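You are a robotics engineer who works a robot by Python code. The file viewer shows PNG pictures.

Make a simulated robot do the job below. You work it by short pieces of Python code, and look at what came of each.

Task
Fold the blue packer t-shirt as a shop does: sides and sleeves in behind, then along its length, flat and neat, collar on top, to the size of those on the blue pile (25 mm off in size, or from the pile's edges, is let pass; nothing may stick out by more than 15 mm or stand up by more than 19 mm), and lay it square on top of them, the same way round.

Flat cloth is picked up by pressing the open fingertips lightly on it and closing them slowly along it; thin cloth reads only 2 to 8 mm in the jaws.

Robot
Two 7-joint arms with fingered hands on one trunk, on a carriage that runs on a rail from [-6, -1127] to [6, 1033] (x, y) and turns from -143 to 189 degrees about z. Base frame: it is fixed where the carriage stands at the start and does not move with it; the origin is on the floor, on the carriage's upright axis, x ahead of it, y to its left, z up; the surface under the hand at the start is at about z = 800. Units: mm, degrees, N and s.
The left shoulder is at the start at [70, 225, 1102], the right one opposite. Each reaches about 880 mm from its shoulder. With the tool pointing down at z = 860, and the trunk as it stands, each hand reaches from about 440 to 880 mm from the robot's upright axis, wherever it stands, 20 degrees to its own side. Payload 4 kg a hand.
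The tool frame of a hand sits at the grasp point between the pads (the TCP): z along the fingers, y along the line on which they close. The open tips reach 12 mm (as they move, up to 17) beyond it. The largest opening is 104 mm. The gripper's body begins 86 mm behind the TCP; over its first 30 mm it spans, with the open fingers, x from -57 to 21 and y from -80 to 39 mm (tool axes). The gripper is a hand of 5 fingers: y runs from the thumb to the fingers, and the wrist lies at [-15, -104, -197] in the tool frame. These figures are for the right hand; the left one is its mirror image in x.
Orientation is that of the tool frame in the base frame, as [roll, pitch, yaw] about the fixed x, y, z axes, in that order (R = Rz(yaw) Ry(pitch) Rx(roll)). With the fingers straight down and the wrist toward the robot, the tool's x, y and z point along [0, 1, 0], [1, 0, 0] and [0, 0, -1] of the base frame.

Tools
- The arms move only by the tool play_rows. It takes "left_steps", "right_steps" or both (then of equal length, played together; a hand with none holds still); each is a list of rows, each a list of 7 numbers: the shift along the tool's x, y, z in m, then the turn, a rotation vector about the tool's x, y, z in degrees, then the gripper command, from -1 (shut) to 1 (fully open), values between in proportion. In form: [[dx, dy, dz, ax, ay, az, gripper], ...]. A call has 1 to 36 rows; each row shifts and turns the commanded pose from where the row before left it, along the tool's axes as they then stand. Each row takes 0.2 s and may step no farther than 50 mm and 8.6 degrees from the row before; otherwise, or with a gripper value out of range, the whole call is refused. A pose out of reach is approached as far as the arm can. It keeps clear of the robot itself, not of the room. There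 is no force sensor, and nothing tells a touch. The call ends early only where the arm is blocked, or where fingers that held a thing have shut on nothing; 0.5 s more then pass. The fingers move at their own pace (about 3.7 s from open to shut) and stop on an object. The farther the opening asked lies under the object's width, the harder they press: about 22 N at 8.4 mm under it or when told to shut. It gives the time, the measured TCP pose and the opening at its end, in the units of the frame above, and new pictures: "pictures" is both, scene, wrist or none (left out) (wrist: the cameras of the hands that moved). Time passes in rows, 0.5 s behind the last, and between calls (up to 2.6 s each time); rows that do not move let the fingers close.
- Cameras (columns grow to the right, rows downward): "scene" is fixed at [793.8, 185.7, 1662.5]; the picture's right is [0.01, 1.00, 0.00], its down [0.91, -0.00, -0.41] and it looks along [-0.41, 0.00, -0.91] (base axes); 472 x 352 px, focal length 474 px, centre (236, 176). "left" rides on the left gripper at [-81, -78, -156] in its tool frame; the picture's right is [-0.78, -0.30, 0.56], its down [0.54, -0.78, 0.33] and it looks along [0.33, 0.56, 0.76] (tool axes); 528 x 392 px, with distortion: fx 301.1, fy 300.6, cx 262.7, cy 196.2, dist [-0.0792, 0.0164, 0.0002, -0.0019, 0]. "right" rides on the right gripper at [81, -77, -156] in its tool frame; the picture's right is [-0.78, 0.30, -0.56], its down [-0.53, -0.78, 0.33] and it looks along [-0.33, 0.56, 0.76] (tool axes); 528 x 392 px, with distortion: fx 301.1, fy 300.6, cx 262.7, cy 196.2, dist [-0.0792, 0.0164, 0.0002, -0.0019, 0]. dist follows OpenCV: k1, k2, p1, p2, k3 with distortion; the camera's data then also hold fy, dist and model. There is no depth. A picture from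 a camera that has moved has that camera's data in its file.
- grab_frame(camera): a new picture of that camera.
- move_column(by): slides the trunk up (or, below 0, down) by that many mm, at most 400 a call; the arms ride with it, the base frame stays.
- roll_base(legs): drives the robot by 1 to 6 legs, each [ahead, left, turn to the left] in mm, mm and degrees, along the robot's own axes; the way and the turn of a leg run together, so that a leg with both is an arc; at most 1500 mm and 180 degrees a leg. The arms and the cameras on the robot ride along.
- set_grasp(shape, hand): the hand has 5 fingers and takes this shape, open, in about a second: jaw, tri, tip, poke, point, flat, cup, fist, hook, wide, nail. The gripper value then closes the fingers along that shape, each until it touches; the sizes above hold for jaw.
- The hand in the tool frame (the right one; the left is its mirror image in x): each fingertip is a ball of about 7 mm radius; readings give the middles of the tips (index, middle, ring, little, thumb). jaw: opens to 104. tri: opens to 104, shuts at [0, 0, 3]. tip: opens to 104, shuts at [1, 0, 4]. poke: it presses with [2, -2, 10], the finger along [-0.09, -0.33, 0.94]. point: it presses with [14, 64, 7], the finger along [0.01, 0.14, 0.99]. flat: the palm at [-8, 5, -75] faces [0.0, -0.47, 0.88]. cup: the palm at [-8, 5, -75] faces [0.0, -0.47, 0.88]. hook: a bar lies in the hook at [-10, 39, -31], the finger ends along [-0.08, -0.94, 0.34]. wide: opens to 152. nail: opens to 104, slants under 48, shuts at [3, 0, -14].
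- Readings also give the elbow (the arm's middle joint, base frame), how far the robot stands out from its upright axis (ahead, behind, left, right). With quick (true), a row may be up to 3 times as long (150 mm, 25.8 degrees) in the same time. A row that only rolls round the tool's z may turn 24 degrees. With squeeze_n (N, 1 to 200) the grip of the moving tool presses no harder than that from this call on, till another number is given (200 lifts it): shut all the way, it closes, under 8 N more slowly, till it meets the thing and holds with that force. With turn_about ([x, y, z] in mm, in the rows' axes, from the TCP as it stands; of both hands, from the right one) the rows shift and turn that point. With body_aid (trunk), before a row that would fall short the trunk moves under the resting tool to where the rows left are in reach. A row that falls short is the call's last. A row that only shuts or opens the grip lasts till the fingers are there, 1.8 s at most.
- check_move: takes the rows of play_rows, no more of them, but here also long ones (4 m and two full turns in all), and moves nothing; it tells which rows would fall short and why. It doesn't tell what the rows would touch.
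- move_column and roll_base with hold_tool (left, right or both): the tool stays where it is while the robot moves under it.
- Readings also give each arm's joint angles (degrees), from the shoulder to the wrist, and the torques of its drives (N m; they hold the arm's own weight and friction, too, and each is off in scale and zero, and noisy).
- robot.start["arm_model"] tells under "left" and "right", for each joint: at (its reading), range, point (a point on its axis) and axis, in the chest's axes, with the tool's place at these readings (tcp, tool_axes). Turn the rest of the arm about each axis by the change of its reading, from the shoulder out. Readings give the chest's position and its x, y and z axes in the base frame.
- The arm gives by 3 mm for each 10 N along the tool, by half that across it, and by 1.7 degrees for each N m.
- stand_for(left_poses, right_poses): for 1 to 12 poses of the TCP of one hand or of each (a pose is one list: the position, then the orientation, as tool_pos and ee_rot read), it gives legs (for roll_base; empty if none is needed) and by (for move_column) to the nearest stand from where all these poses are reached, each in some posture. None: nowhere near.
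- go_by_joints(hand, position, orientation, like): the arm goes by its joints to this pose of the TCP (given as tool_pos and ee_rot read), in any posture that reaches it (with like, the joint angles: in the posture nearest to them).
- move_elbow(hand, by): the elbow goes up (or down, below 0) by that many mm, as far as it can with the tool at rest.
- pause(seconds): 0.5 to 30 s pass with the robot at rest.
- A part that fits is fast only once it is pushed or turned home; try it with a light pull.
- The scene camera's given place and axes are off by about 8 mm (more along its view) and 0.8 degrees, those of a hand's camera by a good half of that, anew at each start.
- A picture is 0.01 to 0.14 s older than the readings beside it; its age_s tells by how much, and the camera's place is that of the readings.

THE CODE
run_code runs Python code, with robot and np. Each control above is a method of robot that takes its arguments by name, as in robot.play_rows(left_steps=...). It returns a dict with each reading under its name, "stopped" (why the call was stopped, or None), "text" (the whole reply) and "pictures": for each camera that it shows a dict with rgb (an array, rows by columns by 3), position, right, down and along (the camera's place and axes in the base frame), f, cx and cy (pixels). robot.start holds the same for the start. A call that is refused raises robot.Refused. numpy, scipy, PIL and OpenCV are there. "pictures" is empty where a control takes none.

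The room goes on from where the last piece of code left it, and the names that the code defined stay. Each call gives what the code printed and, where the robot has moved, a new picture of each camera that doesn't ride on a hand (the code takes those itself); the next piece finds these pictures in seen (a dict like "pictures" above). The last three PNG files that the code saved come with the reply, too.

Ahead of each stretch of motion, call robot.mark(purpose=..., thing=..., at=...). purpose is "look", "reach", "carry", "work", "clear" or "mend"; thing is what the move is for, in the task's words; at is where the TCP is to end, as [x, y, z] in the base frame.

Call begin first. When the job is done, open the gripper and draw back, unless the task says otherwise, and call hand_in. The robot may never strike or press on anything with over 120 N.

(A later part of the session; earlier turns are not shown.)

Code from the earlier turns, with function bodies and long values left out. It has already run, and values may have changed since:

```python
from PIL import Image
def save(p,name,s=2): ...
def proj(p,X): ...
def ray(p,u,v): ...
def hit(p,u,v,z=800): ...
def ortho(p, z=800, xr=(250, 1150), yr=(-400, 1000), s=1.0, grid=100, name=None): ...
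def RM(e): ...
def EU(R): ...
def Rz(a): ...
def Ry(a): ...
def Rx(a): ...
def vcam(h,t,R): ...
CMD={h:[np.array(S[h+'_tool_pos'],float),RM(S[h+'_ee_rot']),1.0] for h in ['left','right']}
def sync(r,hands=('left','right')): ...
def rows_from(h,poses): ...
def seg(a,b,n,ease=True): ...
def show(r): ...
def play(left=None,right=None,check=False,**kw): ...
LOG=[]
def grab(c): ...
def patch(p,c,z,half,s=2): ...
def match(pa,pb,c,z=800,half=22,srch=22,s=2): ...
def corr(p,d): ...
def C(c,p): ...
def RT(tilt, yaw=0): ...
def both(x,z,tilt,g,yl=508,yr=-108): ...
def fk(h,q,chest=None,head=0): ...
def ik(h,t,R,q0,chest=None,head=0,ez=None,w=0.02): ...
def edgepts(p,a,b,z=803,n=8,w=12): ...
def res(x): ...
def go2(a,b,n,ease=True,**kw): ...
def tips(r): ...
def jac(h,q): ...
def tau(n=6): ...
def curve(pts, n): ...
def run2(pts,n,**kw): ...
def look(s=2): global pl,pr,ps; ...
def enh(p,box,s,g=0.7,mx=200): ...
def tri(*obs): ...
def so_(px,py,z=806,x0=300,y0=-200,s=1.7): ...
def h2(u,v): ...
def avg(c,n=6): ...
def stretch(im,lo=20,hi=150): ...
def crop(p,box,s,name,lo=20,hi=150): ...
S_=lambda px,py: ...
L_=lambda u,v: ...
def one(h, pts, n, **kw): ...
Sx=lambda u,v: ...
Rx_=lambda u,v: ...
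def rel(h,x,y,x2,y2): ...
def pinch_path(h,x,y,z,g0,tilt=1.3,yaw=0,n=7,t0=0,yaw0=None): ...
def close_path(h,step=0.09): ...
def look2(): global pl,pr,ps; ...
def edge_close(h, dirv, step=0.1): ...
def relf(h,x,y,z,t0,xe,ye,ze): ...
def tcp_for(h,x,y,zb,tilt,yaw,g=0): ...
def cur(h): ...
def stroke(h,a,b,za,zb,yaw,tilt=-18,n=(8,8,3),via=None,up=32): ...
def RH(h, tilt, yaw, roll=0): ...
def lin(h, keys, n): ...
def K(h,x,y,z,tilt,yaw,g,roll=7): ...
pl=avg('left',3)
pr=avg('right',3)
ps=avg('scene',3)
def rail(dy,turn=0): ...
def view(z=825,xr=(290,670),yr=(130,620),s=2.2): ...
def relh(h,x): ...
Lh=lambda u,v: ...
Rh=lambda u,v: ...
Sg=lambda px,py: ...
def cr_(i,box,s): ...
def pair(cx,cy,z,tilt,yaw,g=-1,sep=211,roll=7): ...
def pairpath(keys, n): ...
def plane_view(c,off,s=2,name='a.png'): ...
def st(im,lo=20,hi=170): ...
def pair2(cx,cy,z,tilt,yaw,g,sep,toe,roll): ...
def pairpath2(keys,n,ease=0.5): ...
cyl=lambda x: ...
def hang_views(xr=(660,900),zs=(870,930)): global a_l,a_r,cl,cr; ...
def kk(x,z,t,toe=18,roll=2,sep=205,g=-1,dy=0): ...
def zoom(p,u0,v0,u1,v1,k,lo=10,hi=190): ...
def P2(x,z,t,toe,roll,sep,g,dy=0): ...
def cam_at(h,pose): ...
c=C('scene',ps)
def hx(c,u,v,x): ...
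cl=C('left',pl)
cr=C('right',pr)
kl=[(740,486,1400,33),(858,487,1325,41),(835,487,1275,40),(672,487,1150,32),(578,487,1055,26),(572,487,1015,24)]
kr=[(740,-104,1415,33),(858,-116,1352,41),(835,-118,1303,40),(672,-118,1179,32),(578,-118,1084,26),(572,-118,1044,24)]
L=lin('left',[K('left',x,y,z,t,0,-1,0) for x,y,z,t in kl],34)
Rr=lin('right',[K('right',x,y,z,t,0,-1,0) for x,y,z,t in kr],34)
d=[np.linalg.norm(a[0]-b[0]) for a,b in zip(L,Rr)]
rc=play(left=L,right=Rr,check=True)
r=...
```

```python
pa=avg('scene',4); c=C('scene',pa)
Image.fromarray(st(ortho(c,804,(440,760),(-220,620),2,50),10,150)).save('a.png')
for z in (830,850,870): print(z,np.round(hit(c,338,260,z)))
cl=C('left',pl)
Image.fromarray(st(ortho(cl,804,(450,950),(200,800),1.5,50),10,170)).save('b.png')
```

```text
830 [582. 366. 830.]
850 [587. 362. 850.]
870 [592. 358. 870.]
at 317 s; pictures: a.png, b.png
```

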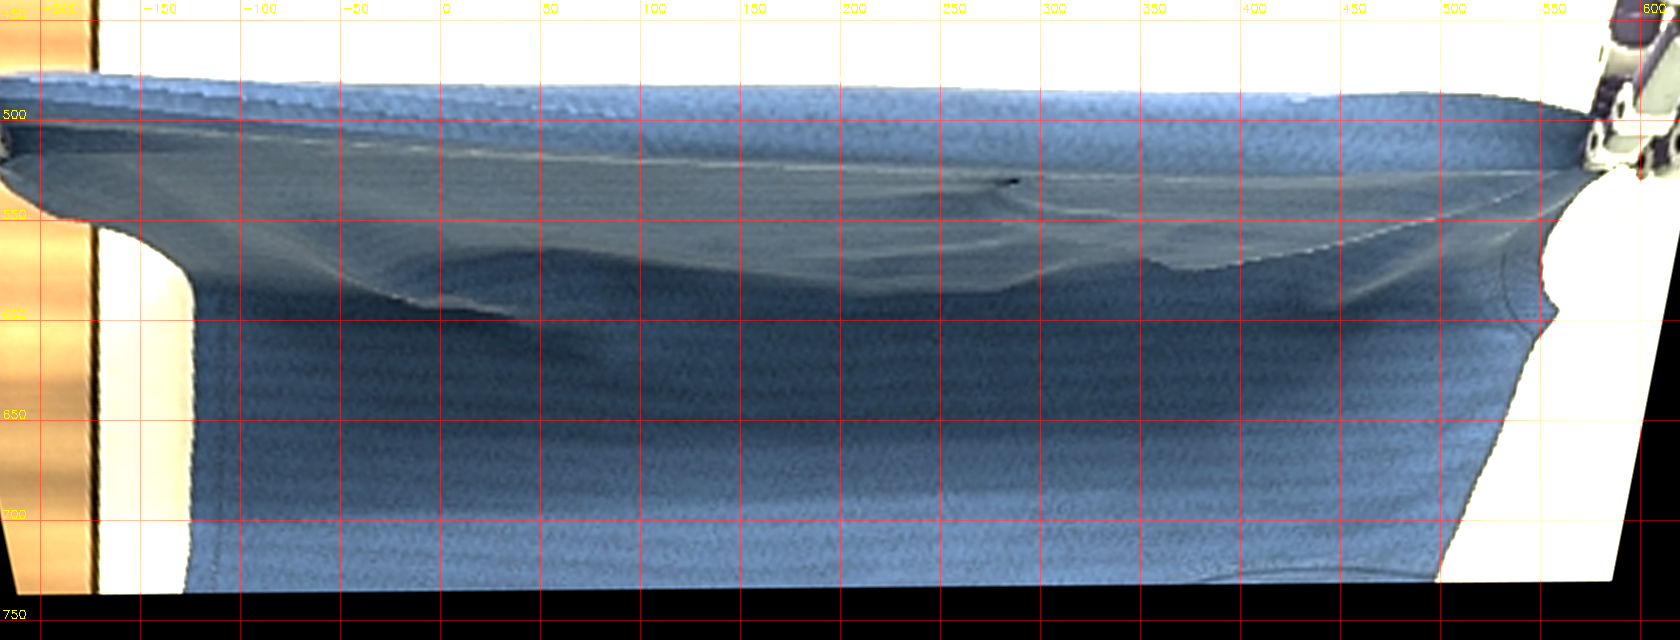

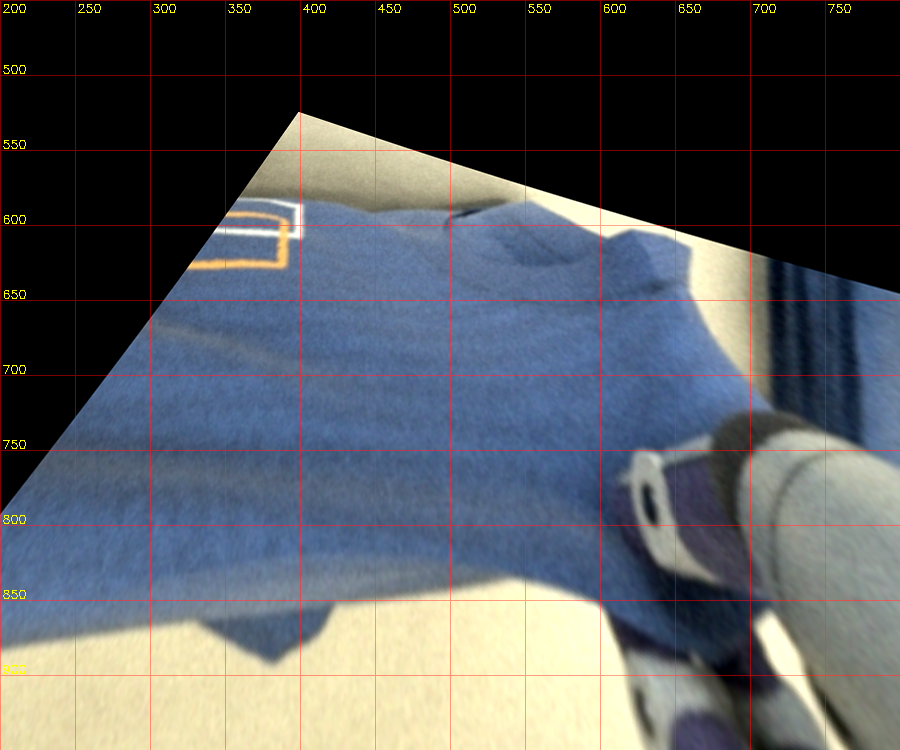

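```python
kl=[(598,487,995,24),(603,487,972,24),(575,487,942,23),(500,487,878,19),(440,487,835,14),(425,487,824,12)]
kr=[(598,-119,1022,24),(603,-120,998,24),(575,-121,964,23),(500,-122,890,19),(442,-122,840,14),(428,-122,826,12)]
L=lin('left',[K('left',x,y,z,t,0,-1,0) for x,y,z,t in kl],20); Rr=lin('right',[K('right',x,y,z,t,0,-1,0) for x,y,z,t in kr],20)
print(np.round([a[0]-b[0] for a,b in zip(L,Rr)][::3]))
rc=play(left=L,right=Rr,check=True)
if 'every row is in reach' in rc['text']:
    robot.mark(purpose='mend',thing='blue packer t-shirt: fold the near side and sleeve in again',at=[425,487,824])
    r=play(left=L,right=Rr); look2()
    c=C('scene',ps); Image.fromarray(st(ortho(c,808,(330,760),(-220,620),2,50),10,170)).save('s.png')
```

```text
[[ -0. 605. -28.]
 [ -0. 607. -26.]
 [  0. 608. -22.]
 [ -0. 609. -18.]
 [ -1. 609. -13.]
 [ -1. 609.  -8.]
 [ -2. 609.  -3.]]
every row is in reach
left fingertips at the last pose, as now bent (base frame): [[437.0, 482.0, 821.0], [435.0, 499.0, 822.0], [429.0, 515.0, 823.0], [427.0, 531.0, 836.0], [421.0, 488.0, 822.0]]
right fingertips at the last pose, as now bent (base frame): [[440.0, -113.0, 825.0], [440.0, -133.0, 825.0], [432.0, -150.0, 827.0], [432.0, -165.0, 839.0], [426.0, -120.0, 825.0]]
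t 321.7 stopped None
left [425.2, 486.5, 823.7] [167.8, 0.2, 89.8] w 1.6 cmd [425. 487. 824.] q [6.0, 68.5, -53.7, 121.7, -11.6, -47.7, 85.2] tau [4.69, 16.76, 3.8, 1.24, -0.48, -0.58, -0.21] elb [99.0, 727.0, 1133.0]
right [428.6, -120.6, 825.2] [168.0, -0.1, 90.0] w 3.9 cmd [ 428. -122.  826.] q [26.6, 73.5, -76.9, 120.5, -13.5, -46.5, 95.6] tau [6.78, 11.61, 4.74, 3.18, -0.59, -0.84, -0.05] elb [126.0, -354.0, 1169.0]
base [0.7, 191.0, -0.2] [1.4, 191.5, 1270.2]
at 322 s; pictures: scene, h.png, s.png
```

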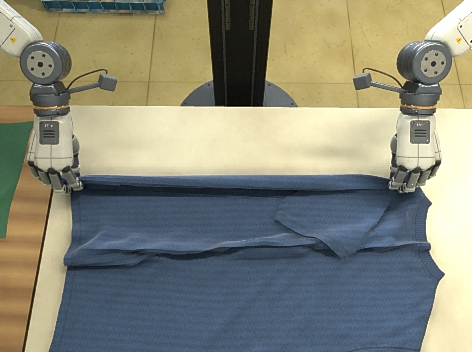

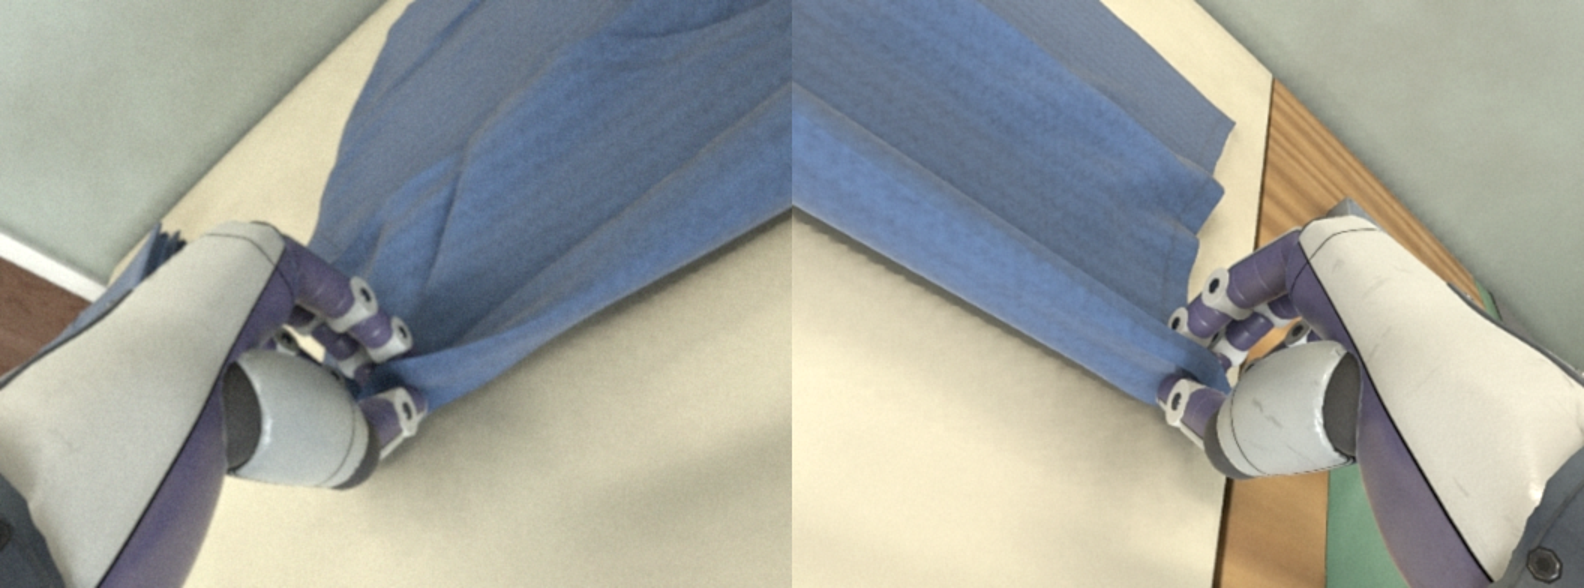

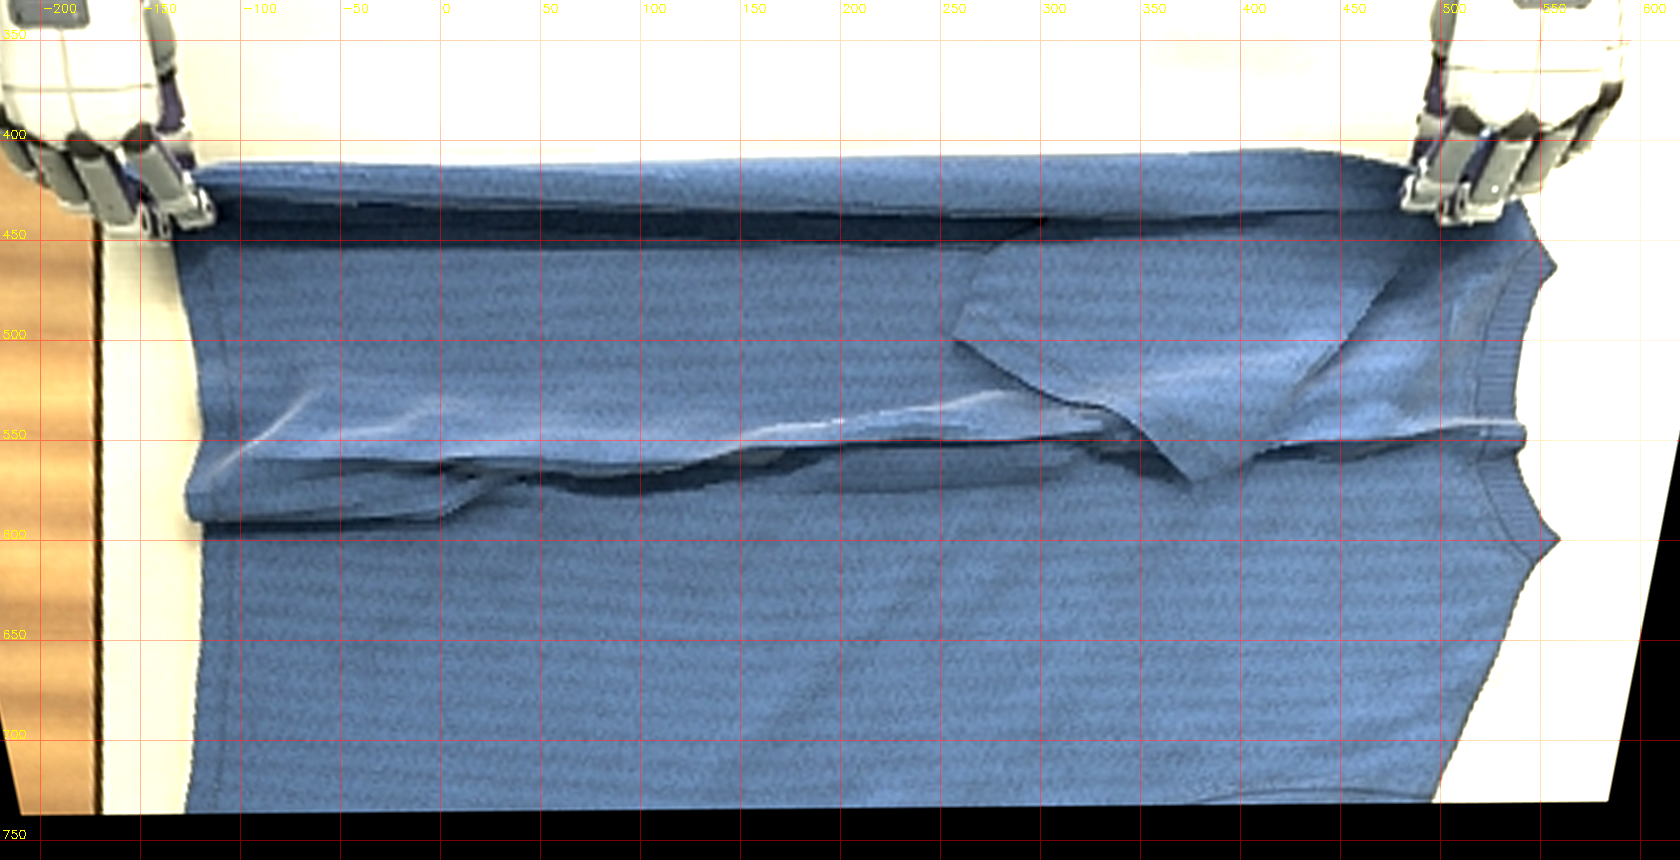

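```python
L=[K('left',425,487,z,12,0,g,0) for z,g in [(825,-0.85),(827,-0.72),(830,-0.6),(835,-0.48),(843,-0.36)]]
CM=[CMD['left'][0].copy(),CMD['left'][1].copy(),CMD['left'][2]]; CMD['left']=list(L[-1])
L+=lin('left',[K('left',450,465,885,5,0,-0.2,0),K('left',540,385,905,-15,0,-0.15,0)],10); CMD['left']=CM
rc=play(left=L,check=True)
if 'every row is in reach' in rc['text']:
    robot.mark(purpose='mend',thing='blue packer t-shirt: near sleeve cuff',at=[540,385,905])
    r=play(left=L); look2()
    c=C('scene',ps); Image.fromarray(st(ortho(c,808,(330,760),(-220,620),2,50),10,170)).save('s.png')
    c_l=avg('left',4); tl=C('left',c_l); c_r=avg('right',3); tr=C('right',c_r)
    Image.fromarray(np.hstack([st(ortho(cc,820,(460,640),(260,460),4,20),10,170) for cc in (tl,C('scene',pa2 if False else LOG[-4][1]) )])).save('a.png')
    print(np.round(tl['position']),[e[0] for e in LOG[-7:]])
```

```text
every row is in reach
left fingertips at the last pose, as now bent (base frame): [[549.0, 380.0, 897.0], [547.0, 397.0, 898.0], [543.0, 413.0, 903.0], [548.0, 429.0, 915.0], [535.0, 386.0, 905.0]]
t 325.3 stopped None
left [540.0, 385.5, 904.8] [-165.1, -0.1, 89.9] w 43.2 cmd [540. 385. 905.] q [45.2, 41.7, -55.6, 102.8, 42.4, -82.9, 48.9] tau [12.78, 5.98, 4.42, 1.91, -0.11, 0.36, -0.14] elb [268.0, 630.0, 1091.0]
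right [428.6, -121.9, 826.3] [168.0, -0.1, 89.8] w 3.9 cmd [ 428. -122.  826.] q [26.7, 73.8, -76.9, 120.8, -13.2, -46.7, 95.6] tau [6.18, 10.2, 4.64, 3.95, -0.63, -0.01, 0.06] elb [126.0, -355.0, 1170.0]
base [0.7, 191.0, -0.2] [1.4, 191.6, 1269.4]
[ 508.  304. 1074.] ['scene', 'left', 'right', 'scene', 'left', 'right', 'scene']
at 325 s; pictures: scene, h.png, s.png, a.png
```

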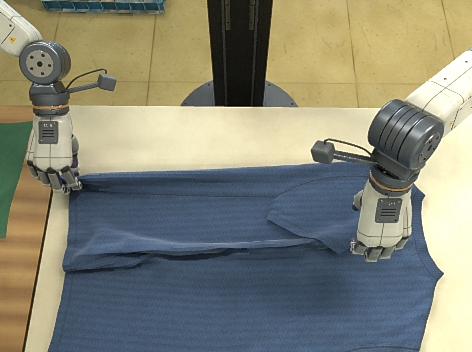

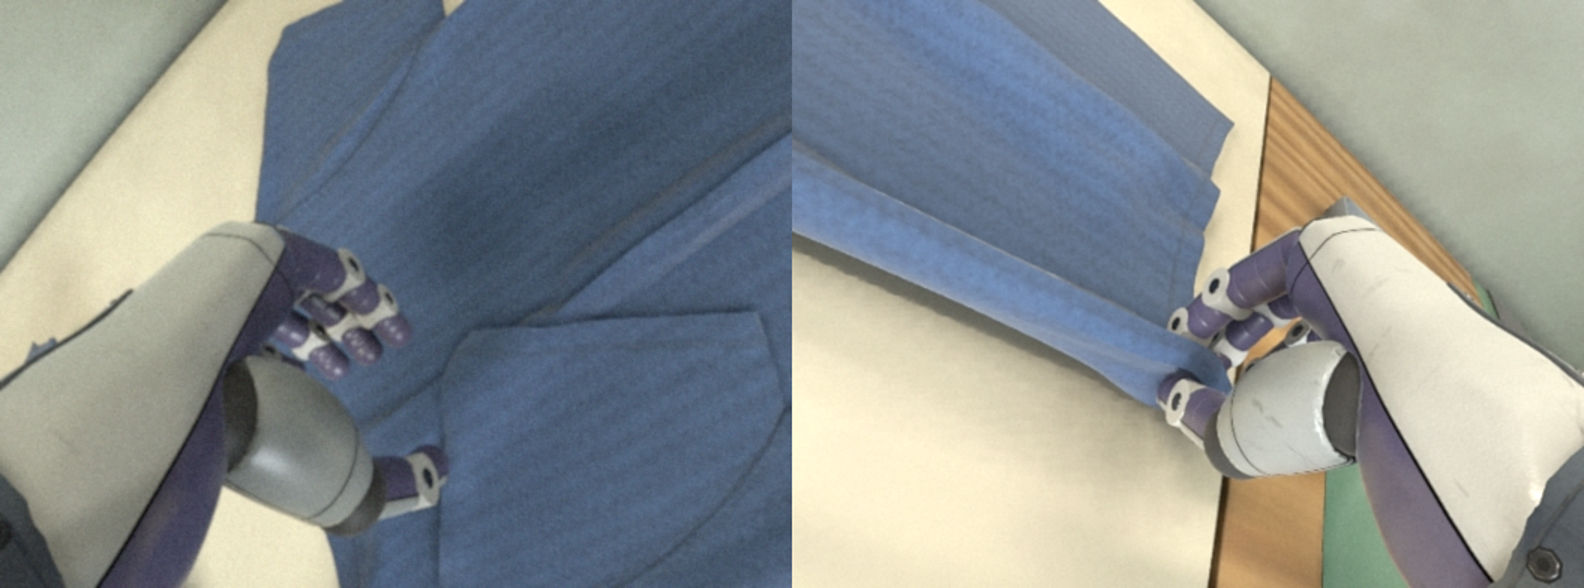

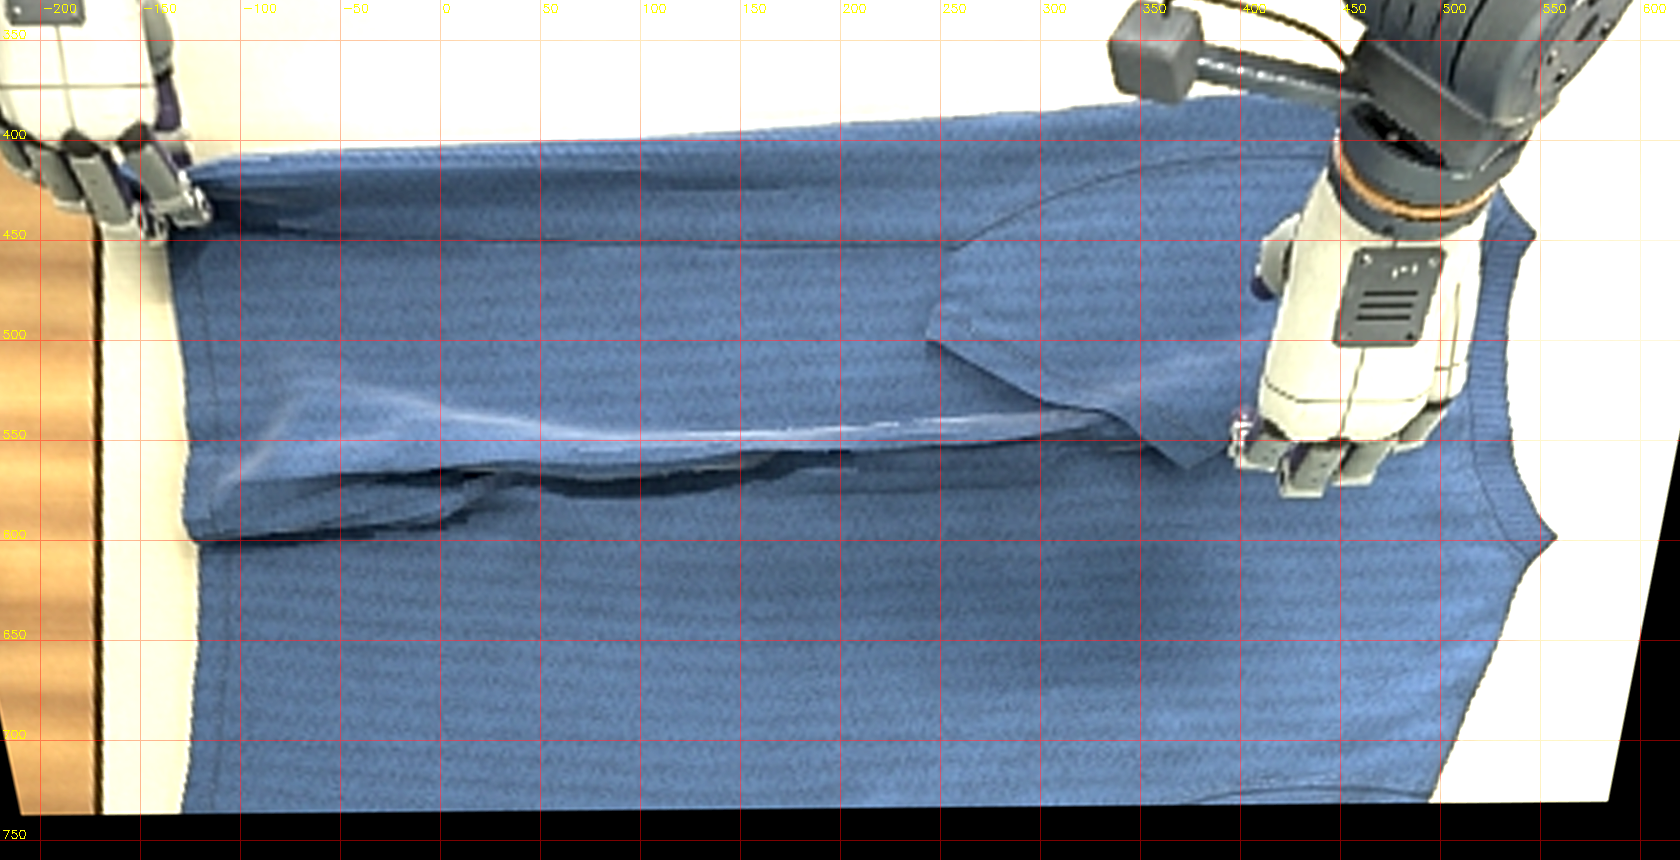

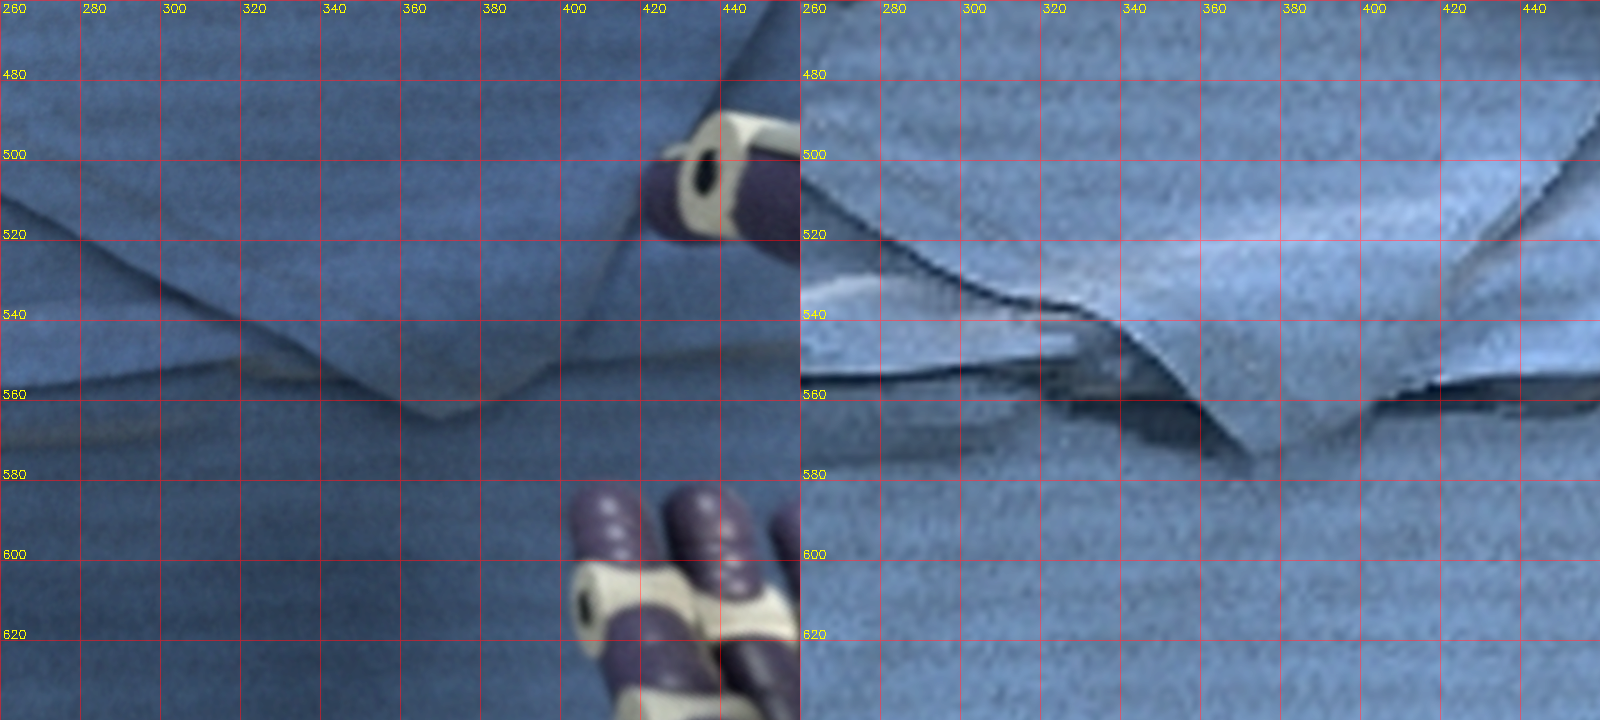

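```python
Rg=RH('left',-35,0,0); w=26; g1=w/52-1
def tcpF(x,y,z,R=Rg,w=26): return np.array([x,y,z])-R@np.array([2.5,w/2+7,3.5])   # between index and middle tips (left hand)
pts=[(590,371,826),(581,371,812),(571,371,812),(561,371,820),(551,371,828),(541,371,830)]
L=lin('left',[(tcpF(*pts[0]),Rg,g1),(tcpF(*pts[1]),Rg,g1)],8)
L+=[(tcpF(*p),Rg,g1) for p in [(576,371,811.5),(571,371,812),(566,371,815.5),(561,371,820),(556,371,824.5),(551,371,828),(546,371,829.5),(541,371,830)]]
rc=play(left=L,check=True)
if 'every row is in reach' in rc['text']:
    robot.mark(purpose='mend',thing='blue packer t-shirt: near sleeve cuff',at=[float(v) for v in L[-1][0]])
    r=play(left=L); look2(); print(r['left_fingertips'])
    Image.fromarray(zoom(pl,190,170,400,350,5,5,170)).save('s.png')
```

```text
every row is in reach
left fingertips at the last pose, as now bent (base frame): [[548.0, 363.0, 824.0], [548.0, 380.0, 824.0], [550.0, 397.0, 827.0], [558.0, 412.0, 836.0], [500.0, 369.0, 859.0]]
t 328.9 stopped None
left [526.1, 369.2, 844.7] [-145.3, 0.2, 89.8] w 27.4 cmd [526.6 368.5 844.3] q [47.6, 31.8, -58.7, 82.3, 53.2, -88.4, 40.5] tau [14.03, 4.29, 4.25, 1.89, 0.12, 0.06, -0.17] elb [299.0, 581.1, 1077.0]
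right [428.5, -122.0, 826.4] [168.0, -0.1, 89.8] w 3.9 cmd [ 428. -122.  826.] q [26.7, 73.8, -76.9, 120.7, -13.4, -46.7, 95.6] tau [6.44, 10.27, 4.6, 4.37, -0.56, -0.13, -0.04] elb [126.0, -355.0, 1170.0]
base [0.7, 191.0, -0.2] [1.3, 191.7, 1270.0]
[[-6.3, 20.6, 4.5], [11.1, 20.0, 4.4], [26.9, 21.1, -0.2], [42.7, 23.5, -11.8], [0.1, -21.3, 2.9]]
at 329 s; pictures: scene, h.png, s.png
```

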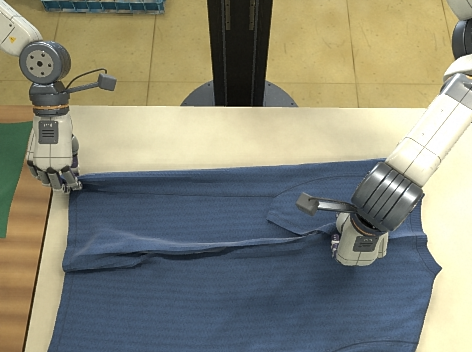

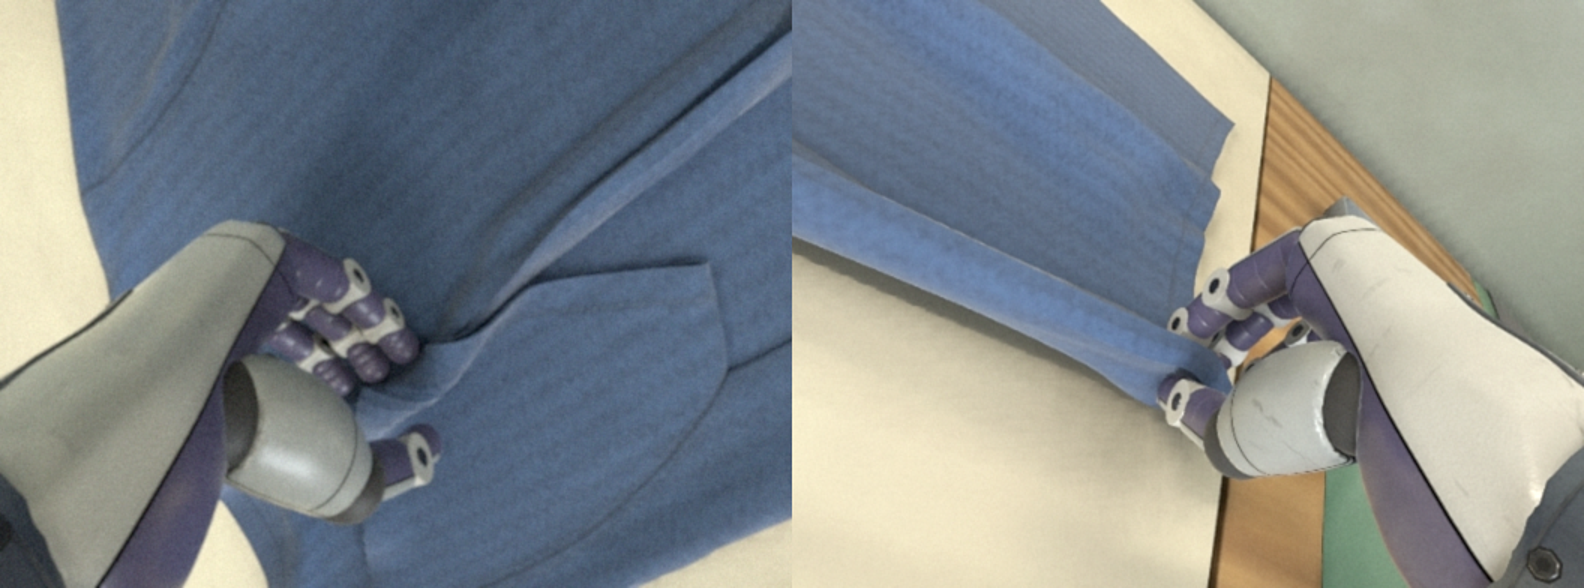

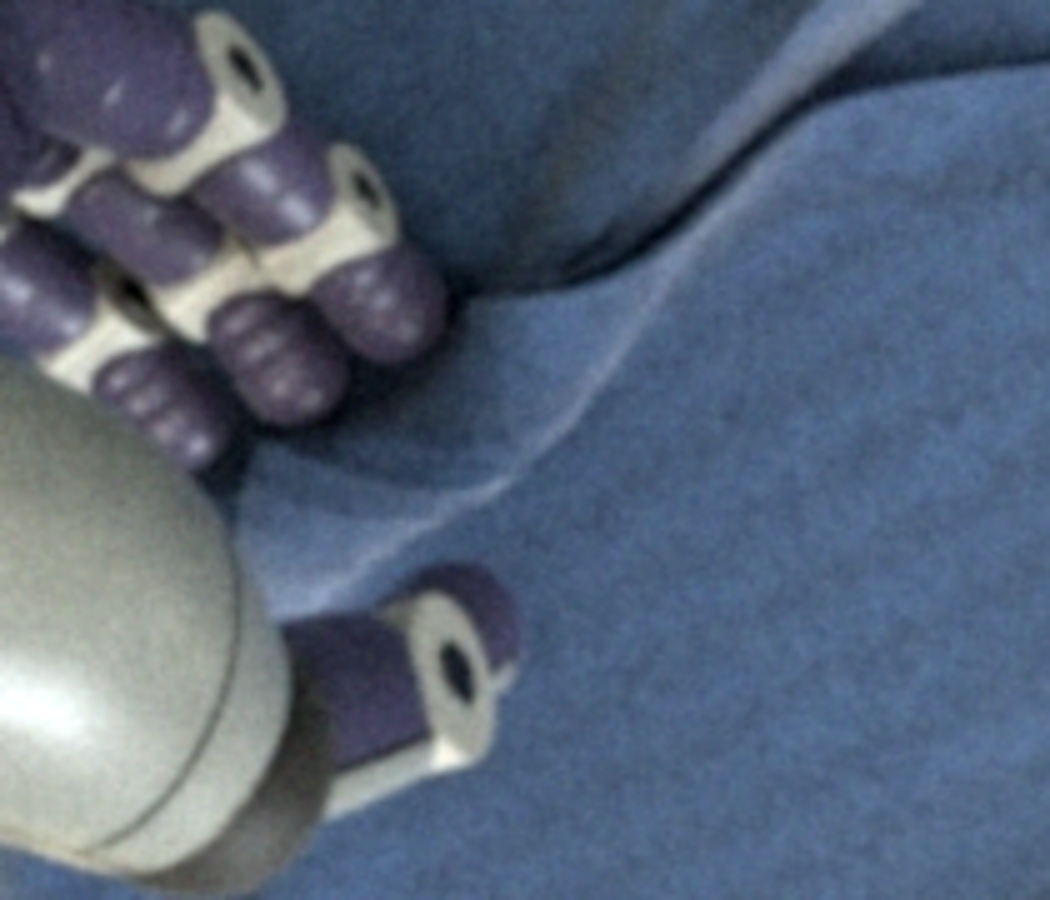

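```python
c_l=avg('left',4); tl=C('left',c_l); pa=avg('scene',4); c=C('scene',pa); c_r=avg('right',4); tr=C('right',c_r)
print(np.round(tl['position']),np.round(tr['position']))
Image.fromarray(np.vstack([np.hstack([st(ortho(cc,z,(460,600),(260,460),4,20),10,170) for cc in (tl,c)]) for z in (820,835)])).save('a.png')
print(proj(tr,[530,360,830]))
```

```text
[ 553.  288. 1015.] [322. -41. 965.]
[301362.7 300796.2]
at 329 s; pictures: a.png
```

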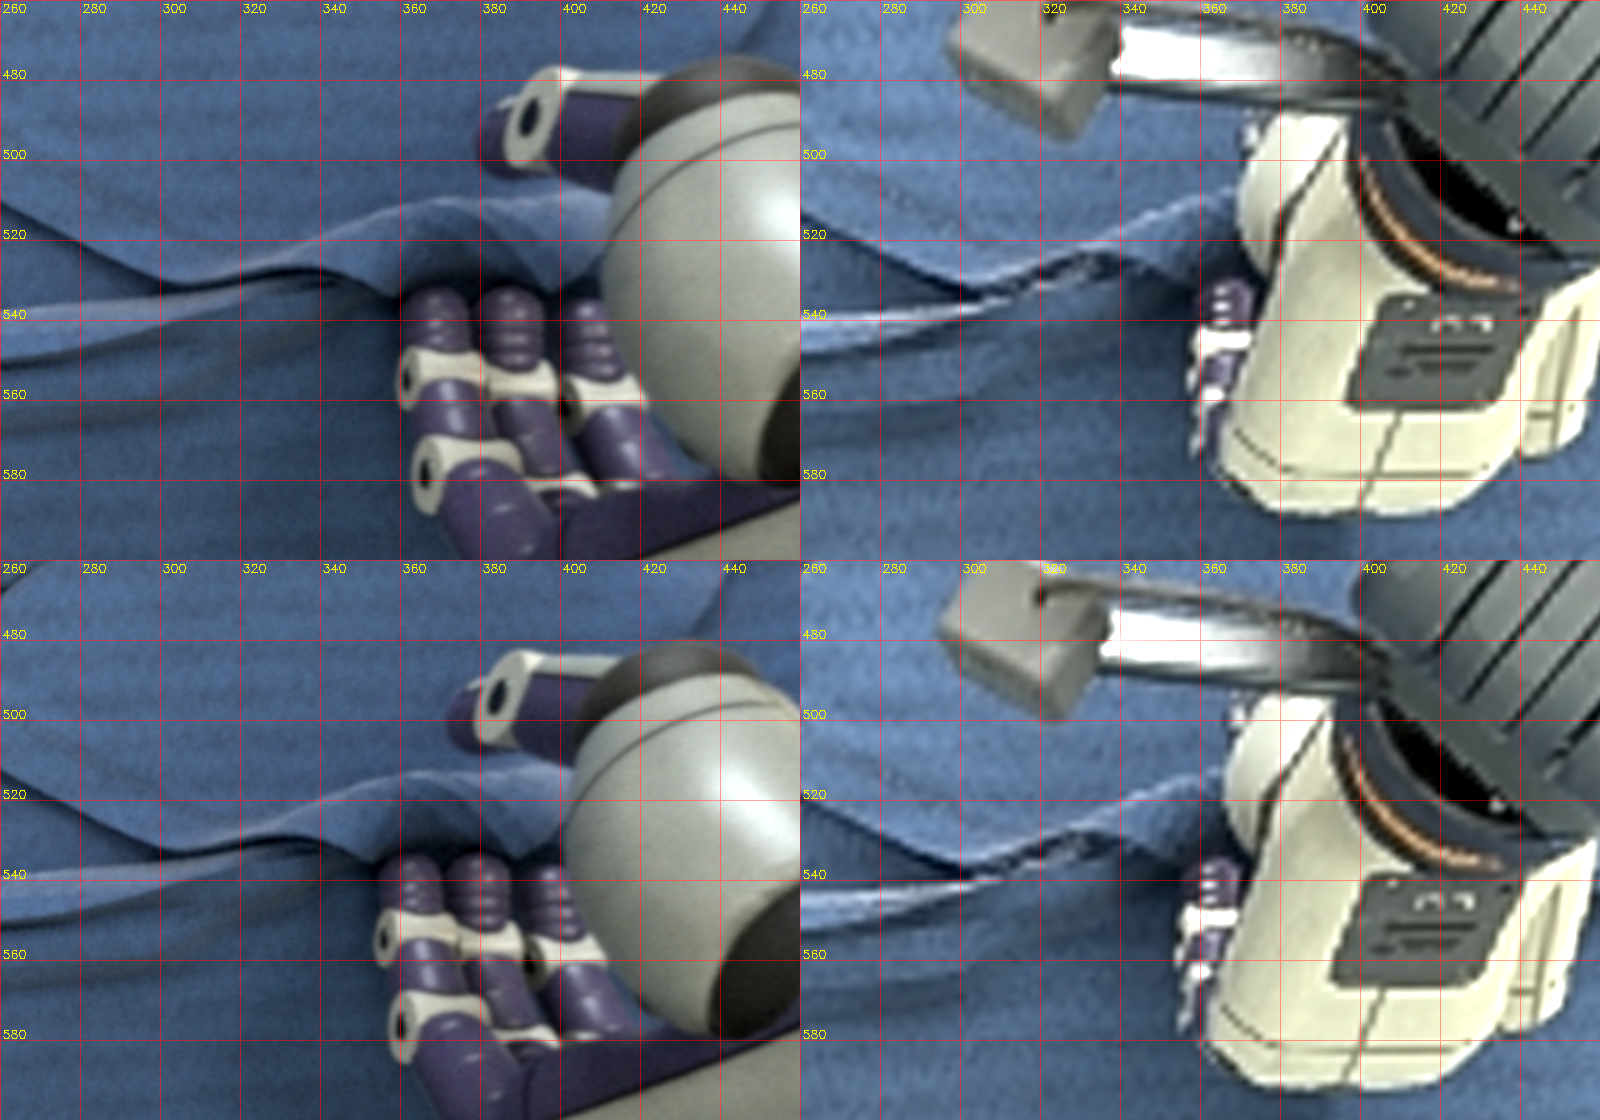

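```python
gq=32/52-1
L=lin('left',[K('left',520,371,842,-20,0,gq,0),K('left',514,371,838,-4,0,gq,0)],6)
r=play(left=L+[K('left',514,371,838,-4,0,g,0) for g in (-0.5,-0.62,-0.74,-0.86,-1,-1,-1,-1)])
r=play(left=lin('left',[K('left',500,371,885,0,0,-1,0)],5)); look2()
Image.fromarray(zoom(pl,190,150,440,350,5,5,170)).save('a.png')
```

```text
t 333.3 stopped None
left [513.5, 371.6, 837.8] [-175.8, 0.1, 90.1] w 5.1 cmd [514. 371. 838.] q [33.5, 43.3, -59.5, 108.1, 22.3, -70.8, 59.2] tau [10.64, 6.72, 4.15, 2.53, -0.28, 0.36, -0.12] elb [224.0, 637.0, 1059.0]
right [428.6, -122.0, 826.3] [168.0, -0.1, 89.8] w 3.9 cmd [ 428. -122.  826.] q [26.7, 73.8, -76.9, 120.7, -13.4, -46.7, 95.6] tau [6.59, 9.95, 4.08, 4.59, -0.68, -0.13, -0.06] elb [126.0, -355.0, 1170.0]
base [0.7, 191.0, -0.2] [1.4, 191.6, 1270.0]
t 335.1 stopped None
left [499.2, 372.3, 885.0] [-179.8, 0.1, 90.2] w 2.1 cmd [500. 371. 885.] q [34.0, 47.1, -58.5, 117.9, 20.7, -75.2, 62.6] tau [10.51, 7.26, 4.21, 2.29, -0.29, 0.33, -0.17] elb [217.0, 654.0, 1074.0]
right [428.5, -122.0, 826.3] [168.0, -0.1, 89.8] w 3.9 cmd [ 428. -122.  826.] q [26.7, 73.7, -76.9, 120.7, -13.4, -46.7, 95.7] tau [6.83, 9.76, 4.45, 4.62, -0.64, -0.22, 0.01] elb [126.0, -355.0, 1170.0]
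base [0.7, 191.0, -0.2] [1.4, 191.6, 1270.2]
at 336 s; pictures: scene, h.png, s.png, a.png
```

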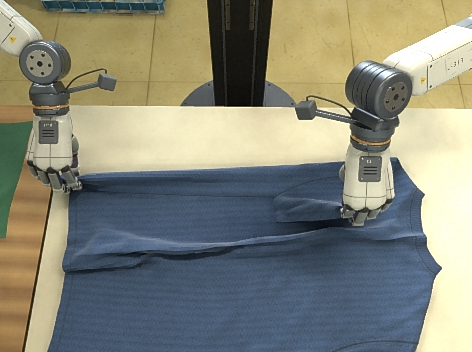

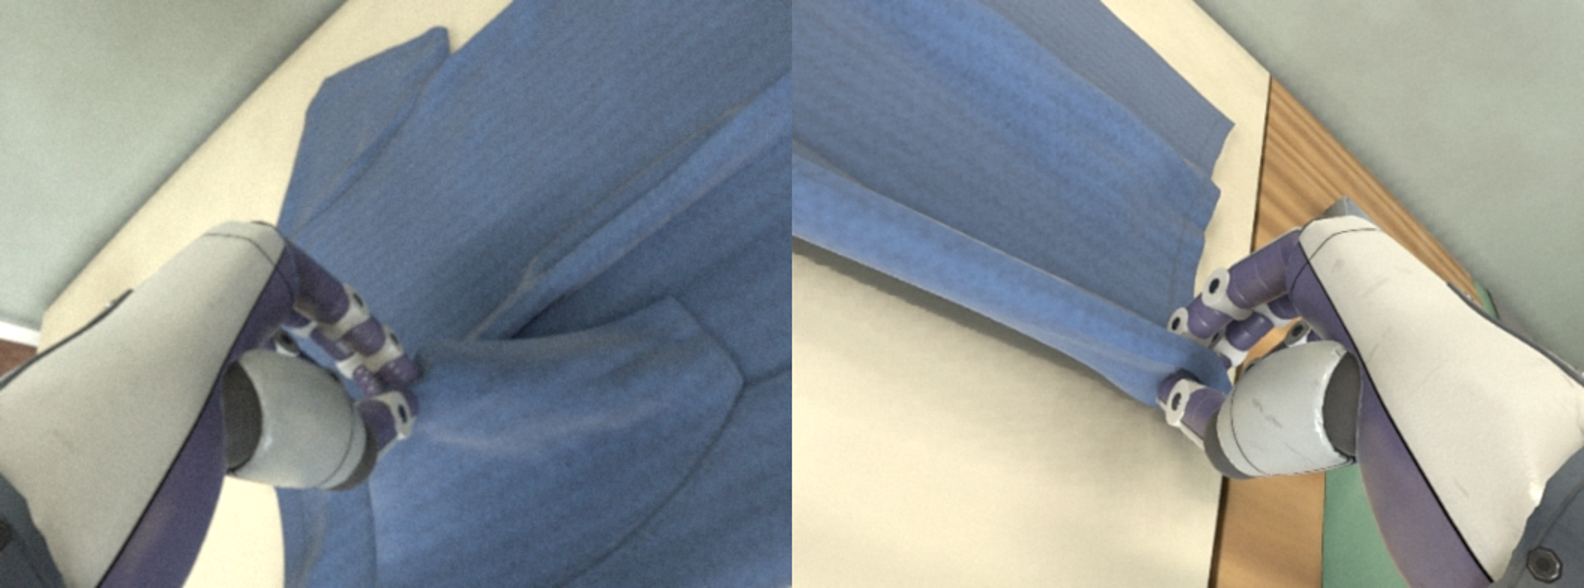

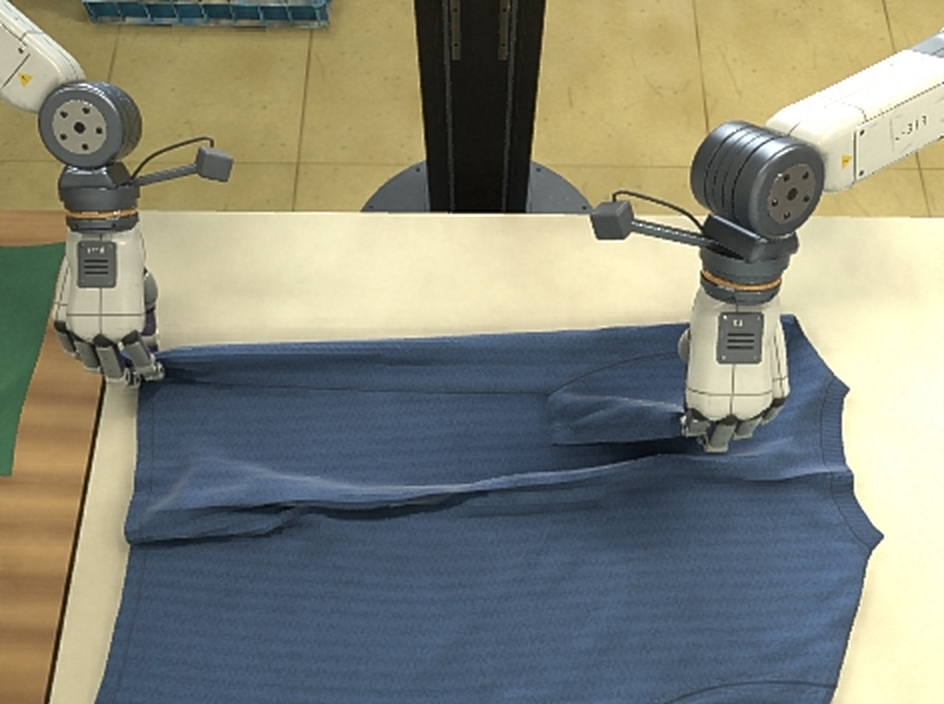

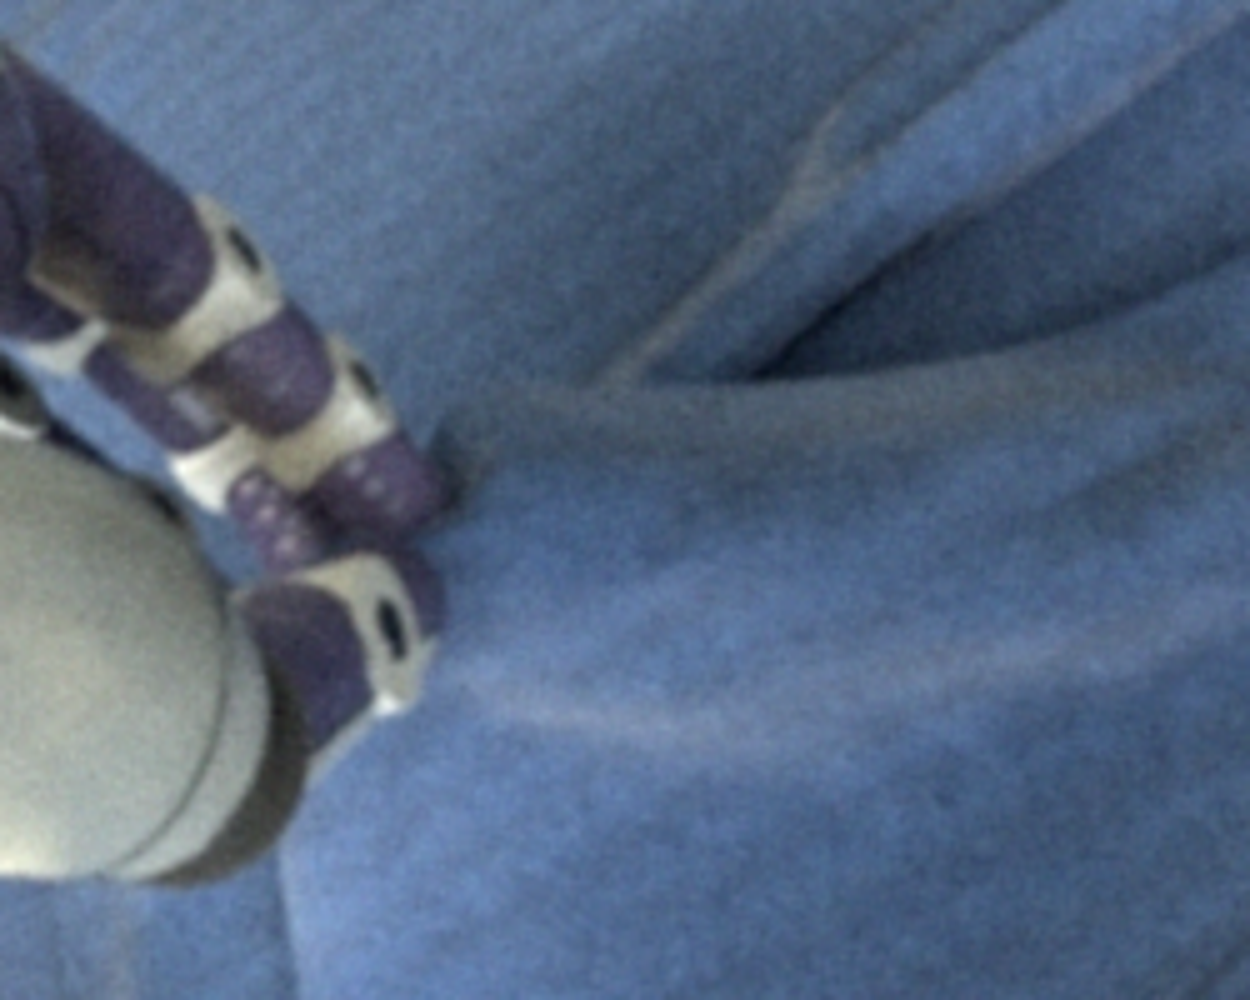

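```python
print(np.round(hit(C('right',pr),294,82,803)))
robot.mark(purpose='mend',thing='blue packer t-shirt: draw the ridge out and fold the near side in again',at=[362,380,995])
r=robot.move_column(by=165); sync(r); show(r)
kl=[(478,376,1120,-6),(462,378,1160,-10),(432,380,1125,-10),(395,380,1060,-10),(358,380,992,-10)]
kr=[(440,-120,998,10),(445,-119,1003,8),(420,-119,965,8),(388,-119,903,8),(352,-119,840,5)]
L=lin('left',[K('left',x,y,z,t,0,-1,0) for x,y,z,t in kl[:2]],7); Rr=lin('right',[K('right',x,y,z,t,0,-1,0) for x,y,z,t in kr[:2]],7)
sv={h:list(CMD[h]) for h in CMD}; CMD['left']=list(L[-1]); CMD['right']=list(Rr[-1])
L+=lin('left',[K('left',x,y,z,t,0,-1,0) for x,y,z,t in kl[2:]],12); Rr+=lin('right',[K('right',x,y,z,t,0,-1,0) for x,y,z,t in kr[2:]],12)
for h in sv: CMD[h]=sv[h]
rc=play(left=L,right=Rr,check=True)
if 'every row is in reach' in rc['text']:
    r=play(left=L,right=Rr)
look2(); c=C('scene',ps); Image.fromarray(st(ortho(c,805,(280,760),(-220,620),2,50),10,170)).save('a.png')
```

```text
[ 754. -133.  803.]
t 338.2 stopped None
left [499.7, 371.9, 1048.6] [-179.7, 0.1, 90.2] w 2.1 cmd [ 499.7  371.9 1048.6] q [34.1, 47.1, -58.6, 117.7, 20.7, -75.1, 62.6] tau [10.54, 7.86, 4.44, 2.62, -0.33, 0.28, -0.11] elb [218.0, 654.0, 1239.0]
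right [428.4, -121.9, 990.3] [168.1, -0.1, 89.8] w 3.9 cmd [ 428.4 -121.9  990.3] q [28.0, 73.8, -78.5, 120.7, -13.6, -46.8, 96.2] tau [7.28, 10.61, 4.62, 4.71, -0.56, -0.29, 0.0] elb [127.0, -355.0, 1336.0]
base [0.7, 191.0, -0.2] [1.9, 191.5, 1434.7]
every row is in reach
left fingertips at the last pose, as now bent (base frame): [[367.0, 379.0, 987.0], [366.0, 392.0, 987.0], [360.0, 409.0, 992.0], [365.0, 424.0, 1003.0], [354.0, 384.0, 992.0]]
right fingertips at the last pose, as now bent (base frame): [[363.0, -111.0, 838.0], [364.0, -131.0, 838.0], [356.0, -148.0, 841.0], [357.0, -163.0, 853.0], [349.0, -118.0, 840.0]]
t 343.2 stopped None
left [357.9, 380.7, 992.4] [-170.1, -0.1, 89.9] w 2.1 cmd [358. 380. 992.] q [20.6, 54.9, -64.1, 129.6, 15.1, -76.3, 71.2] tau [6.12, 10.01, 3.18, 3.14, -0.38, 0.15, -0.08] elb [154.0, 684.0, 1242.0]
right [351.9, -120.1, 841.1] [174.8, 0.2, 90.4] w 3.9 cmd [ 352. -119.  840.] q [14.6, 61.6, -81.2, 101.4, -30.4, -42.0, 108.6] tau [5.2, 9.89, 3.04, 4.91, -0.49, -0.36, -0.05] elb [119.0, -323.0, 1263.0]
base [0.7, 191.0, -0.2] [1.3, 191.6, 1435.5]
at 344 s; pictures: scene, h.png, s.png, a.png
```

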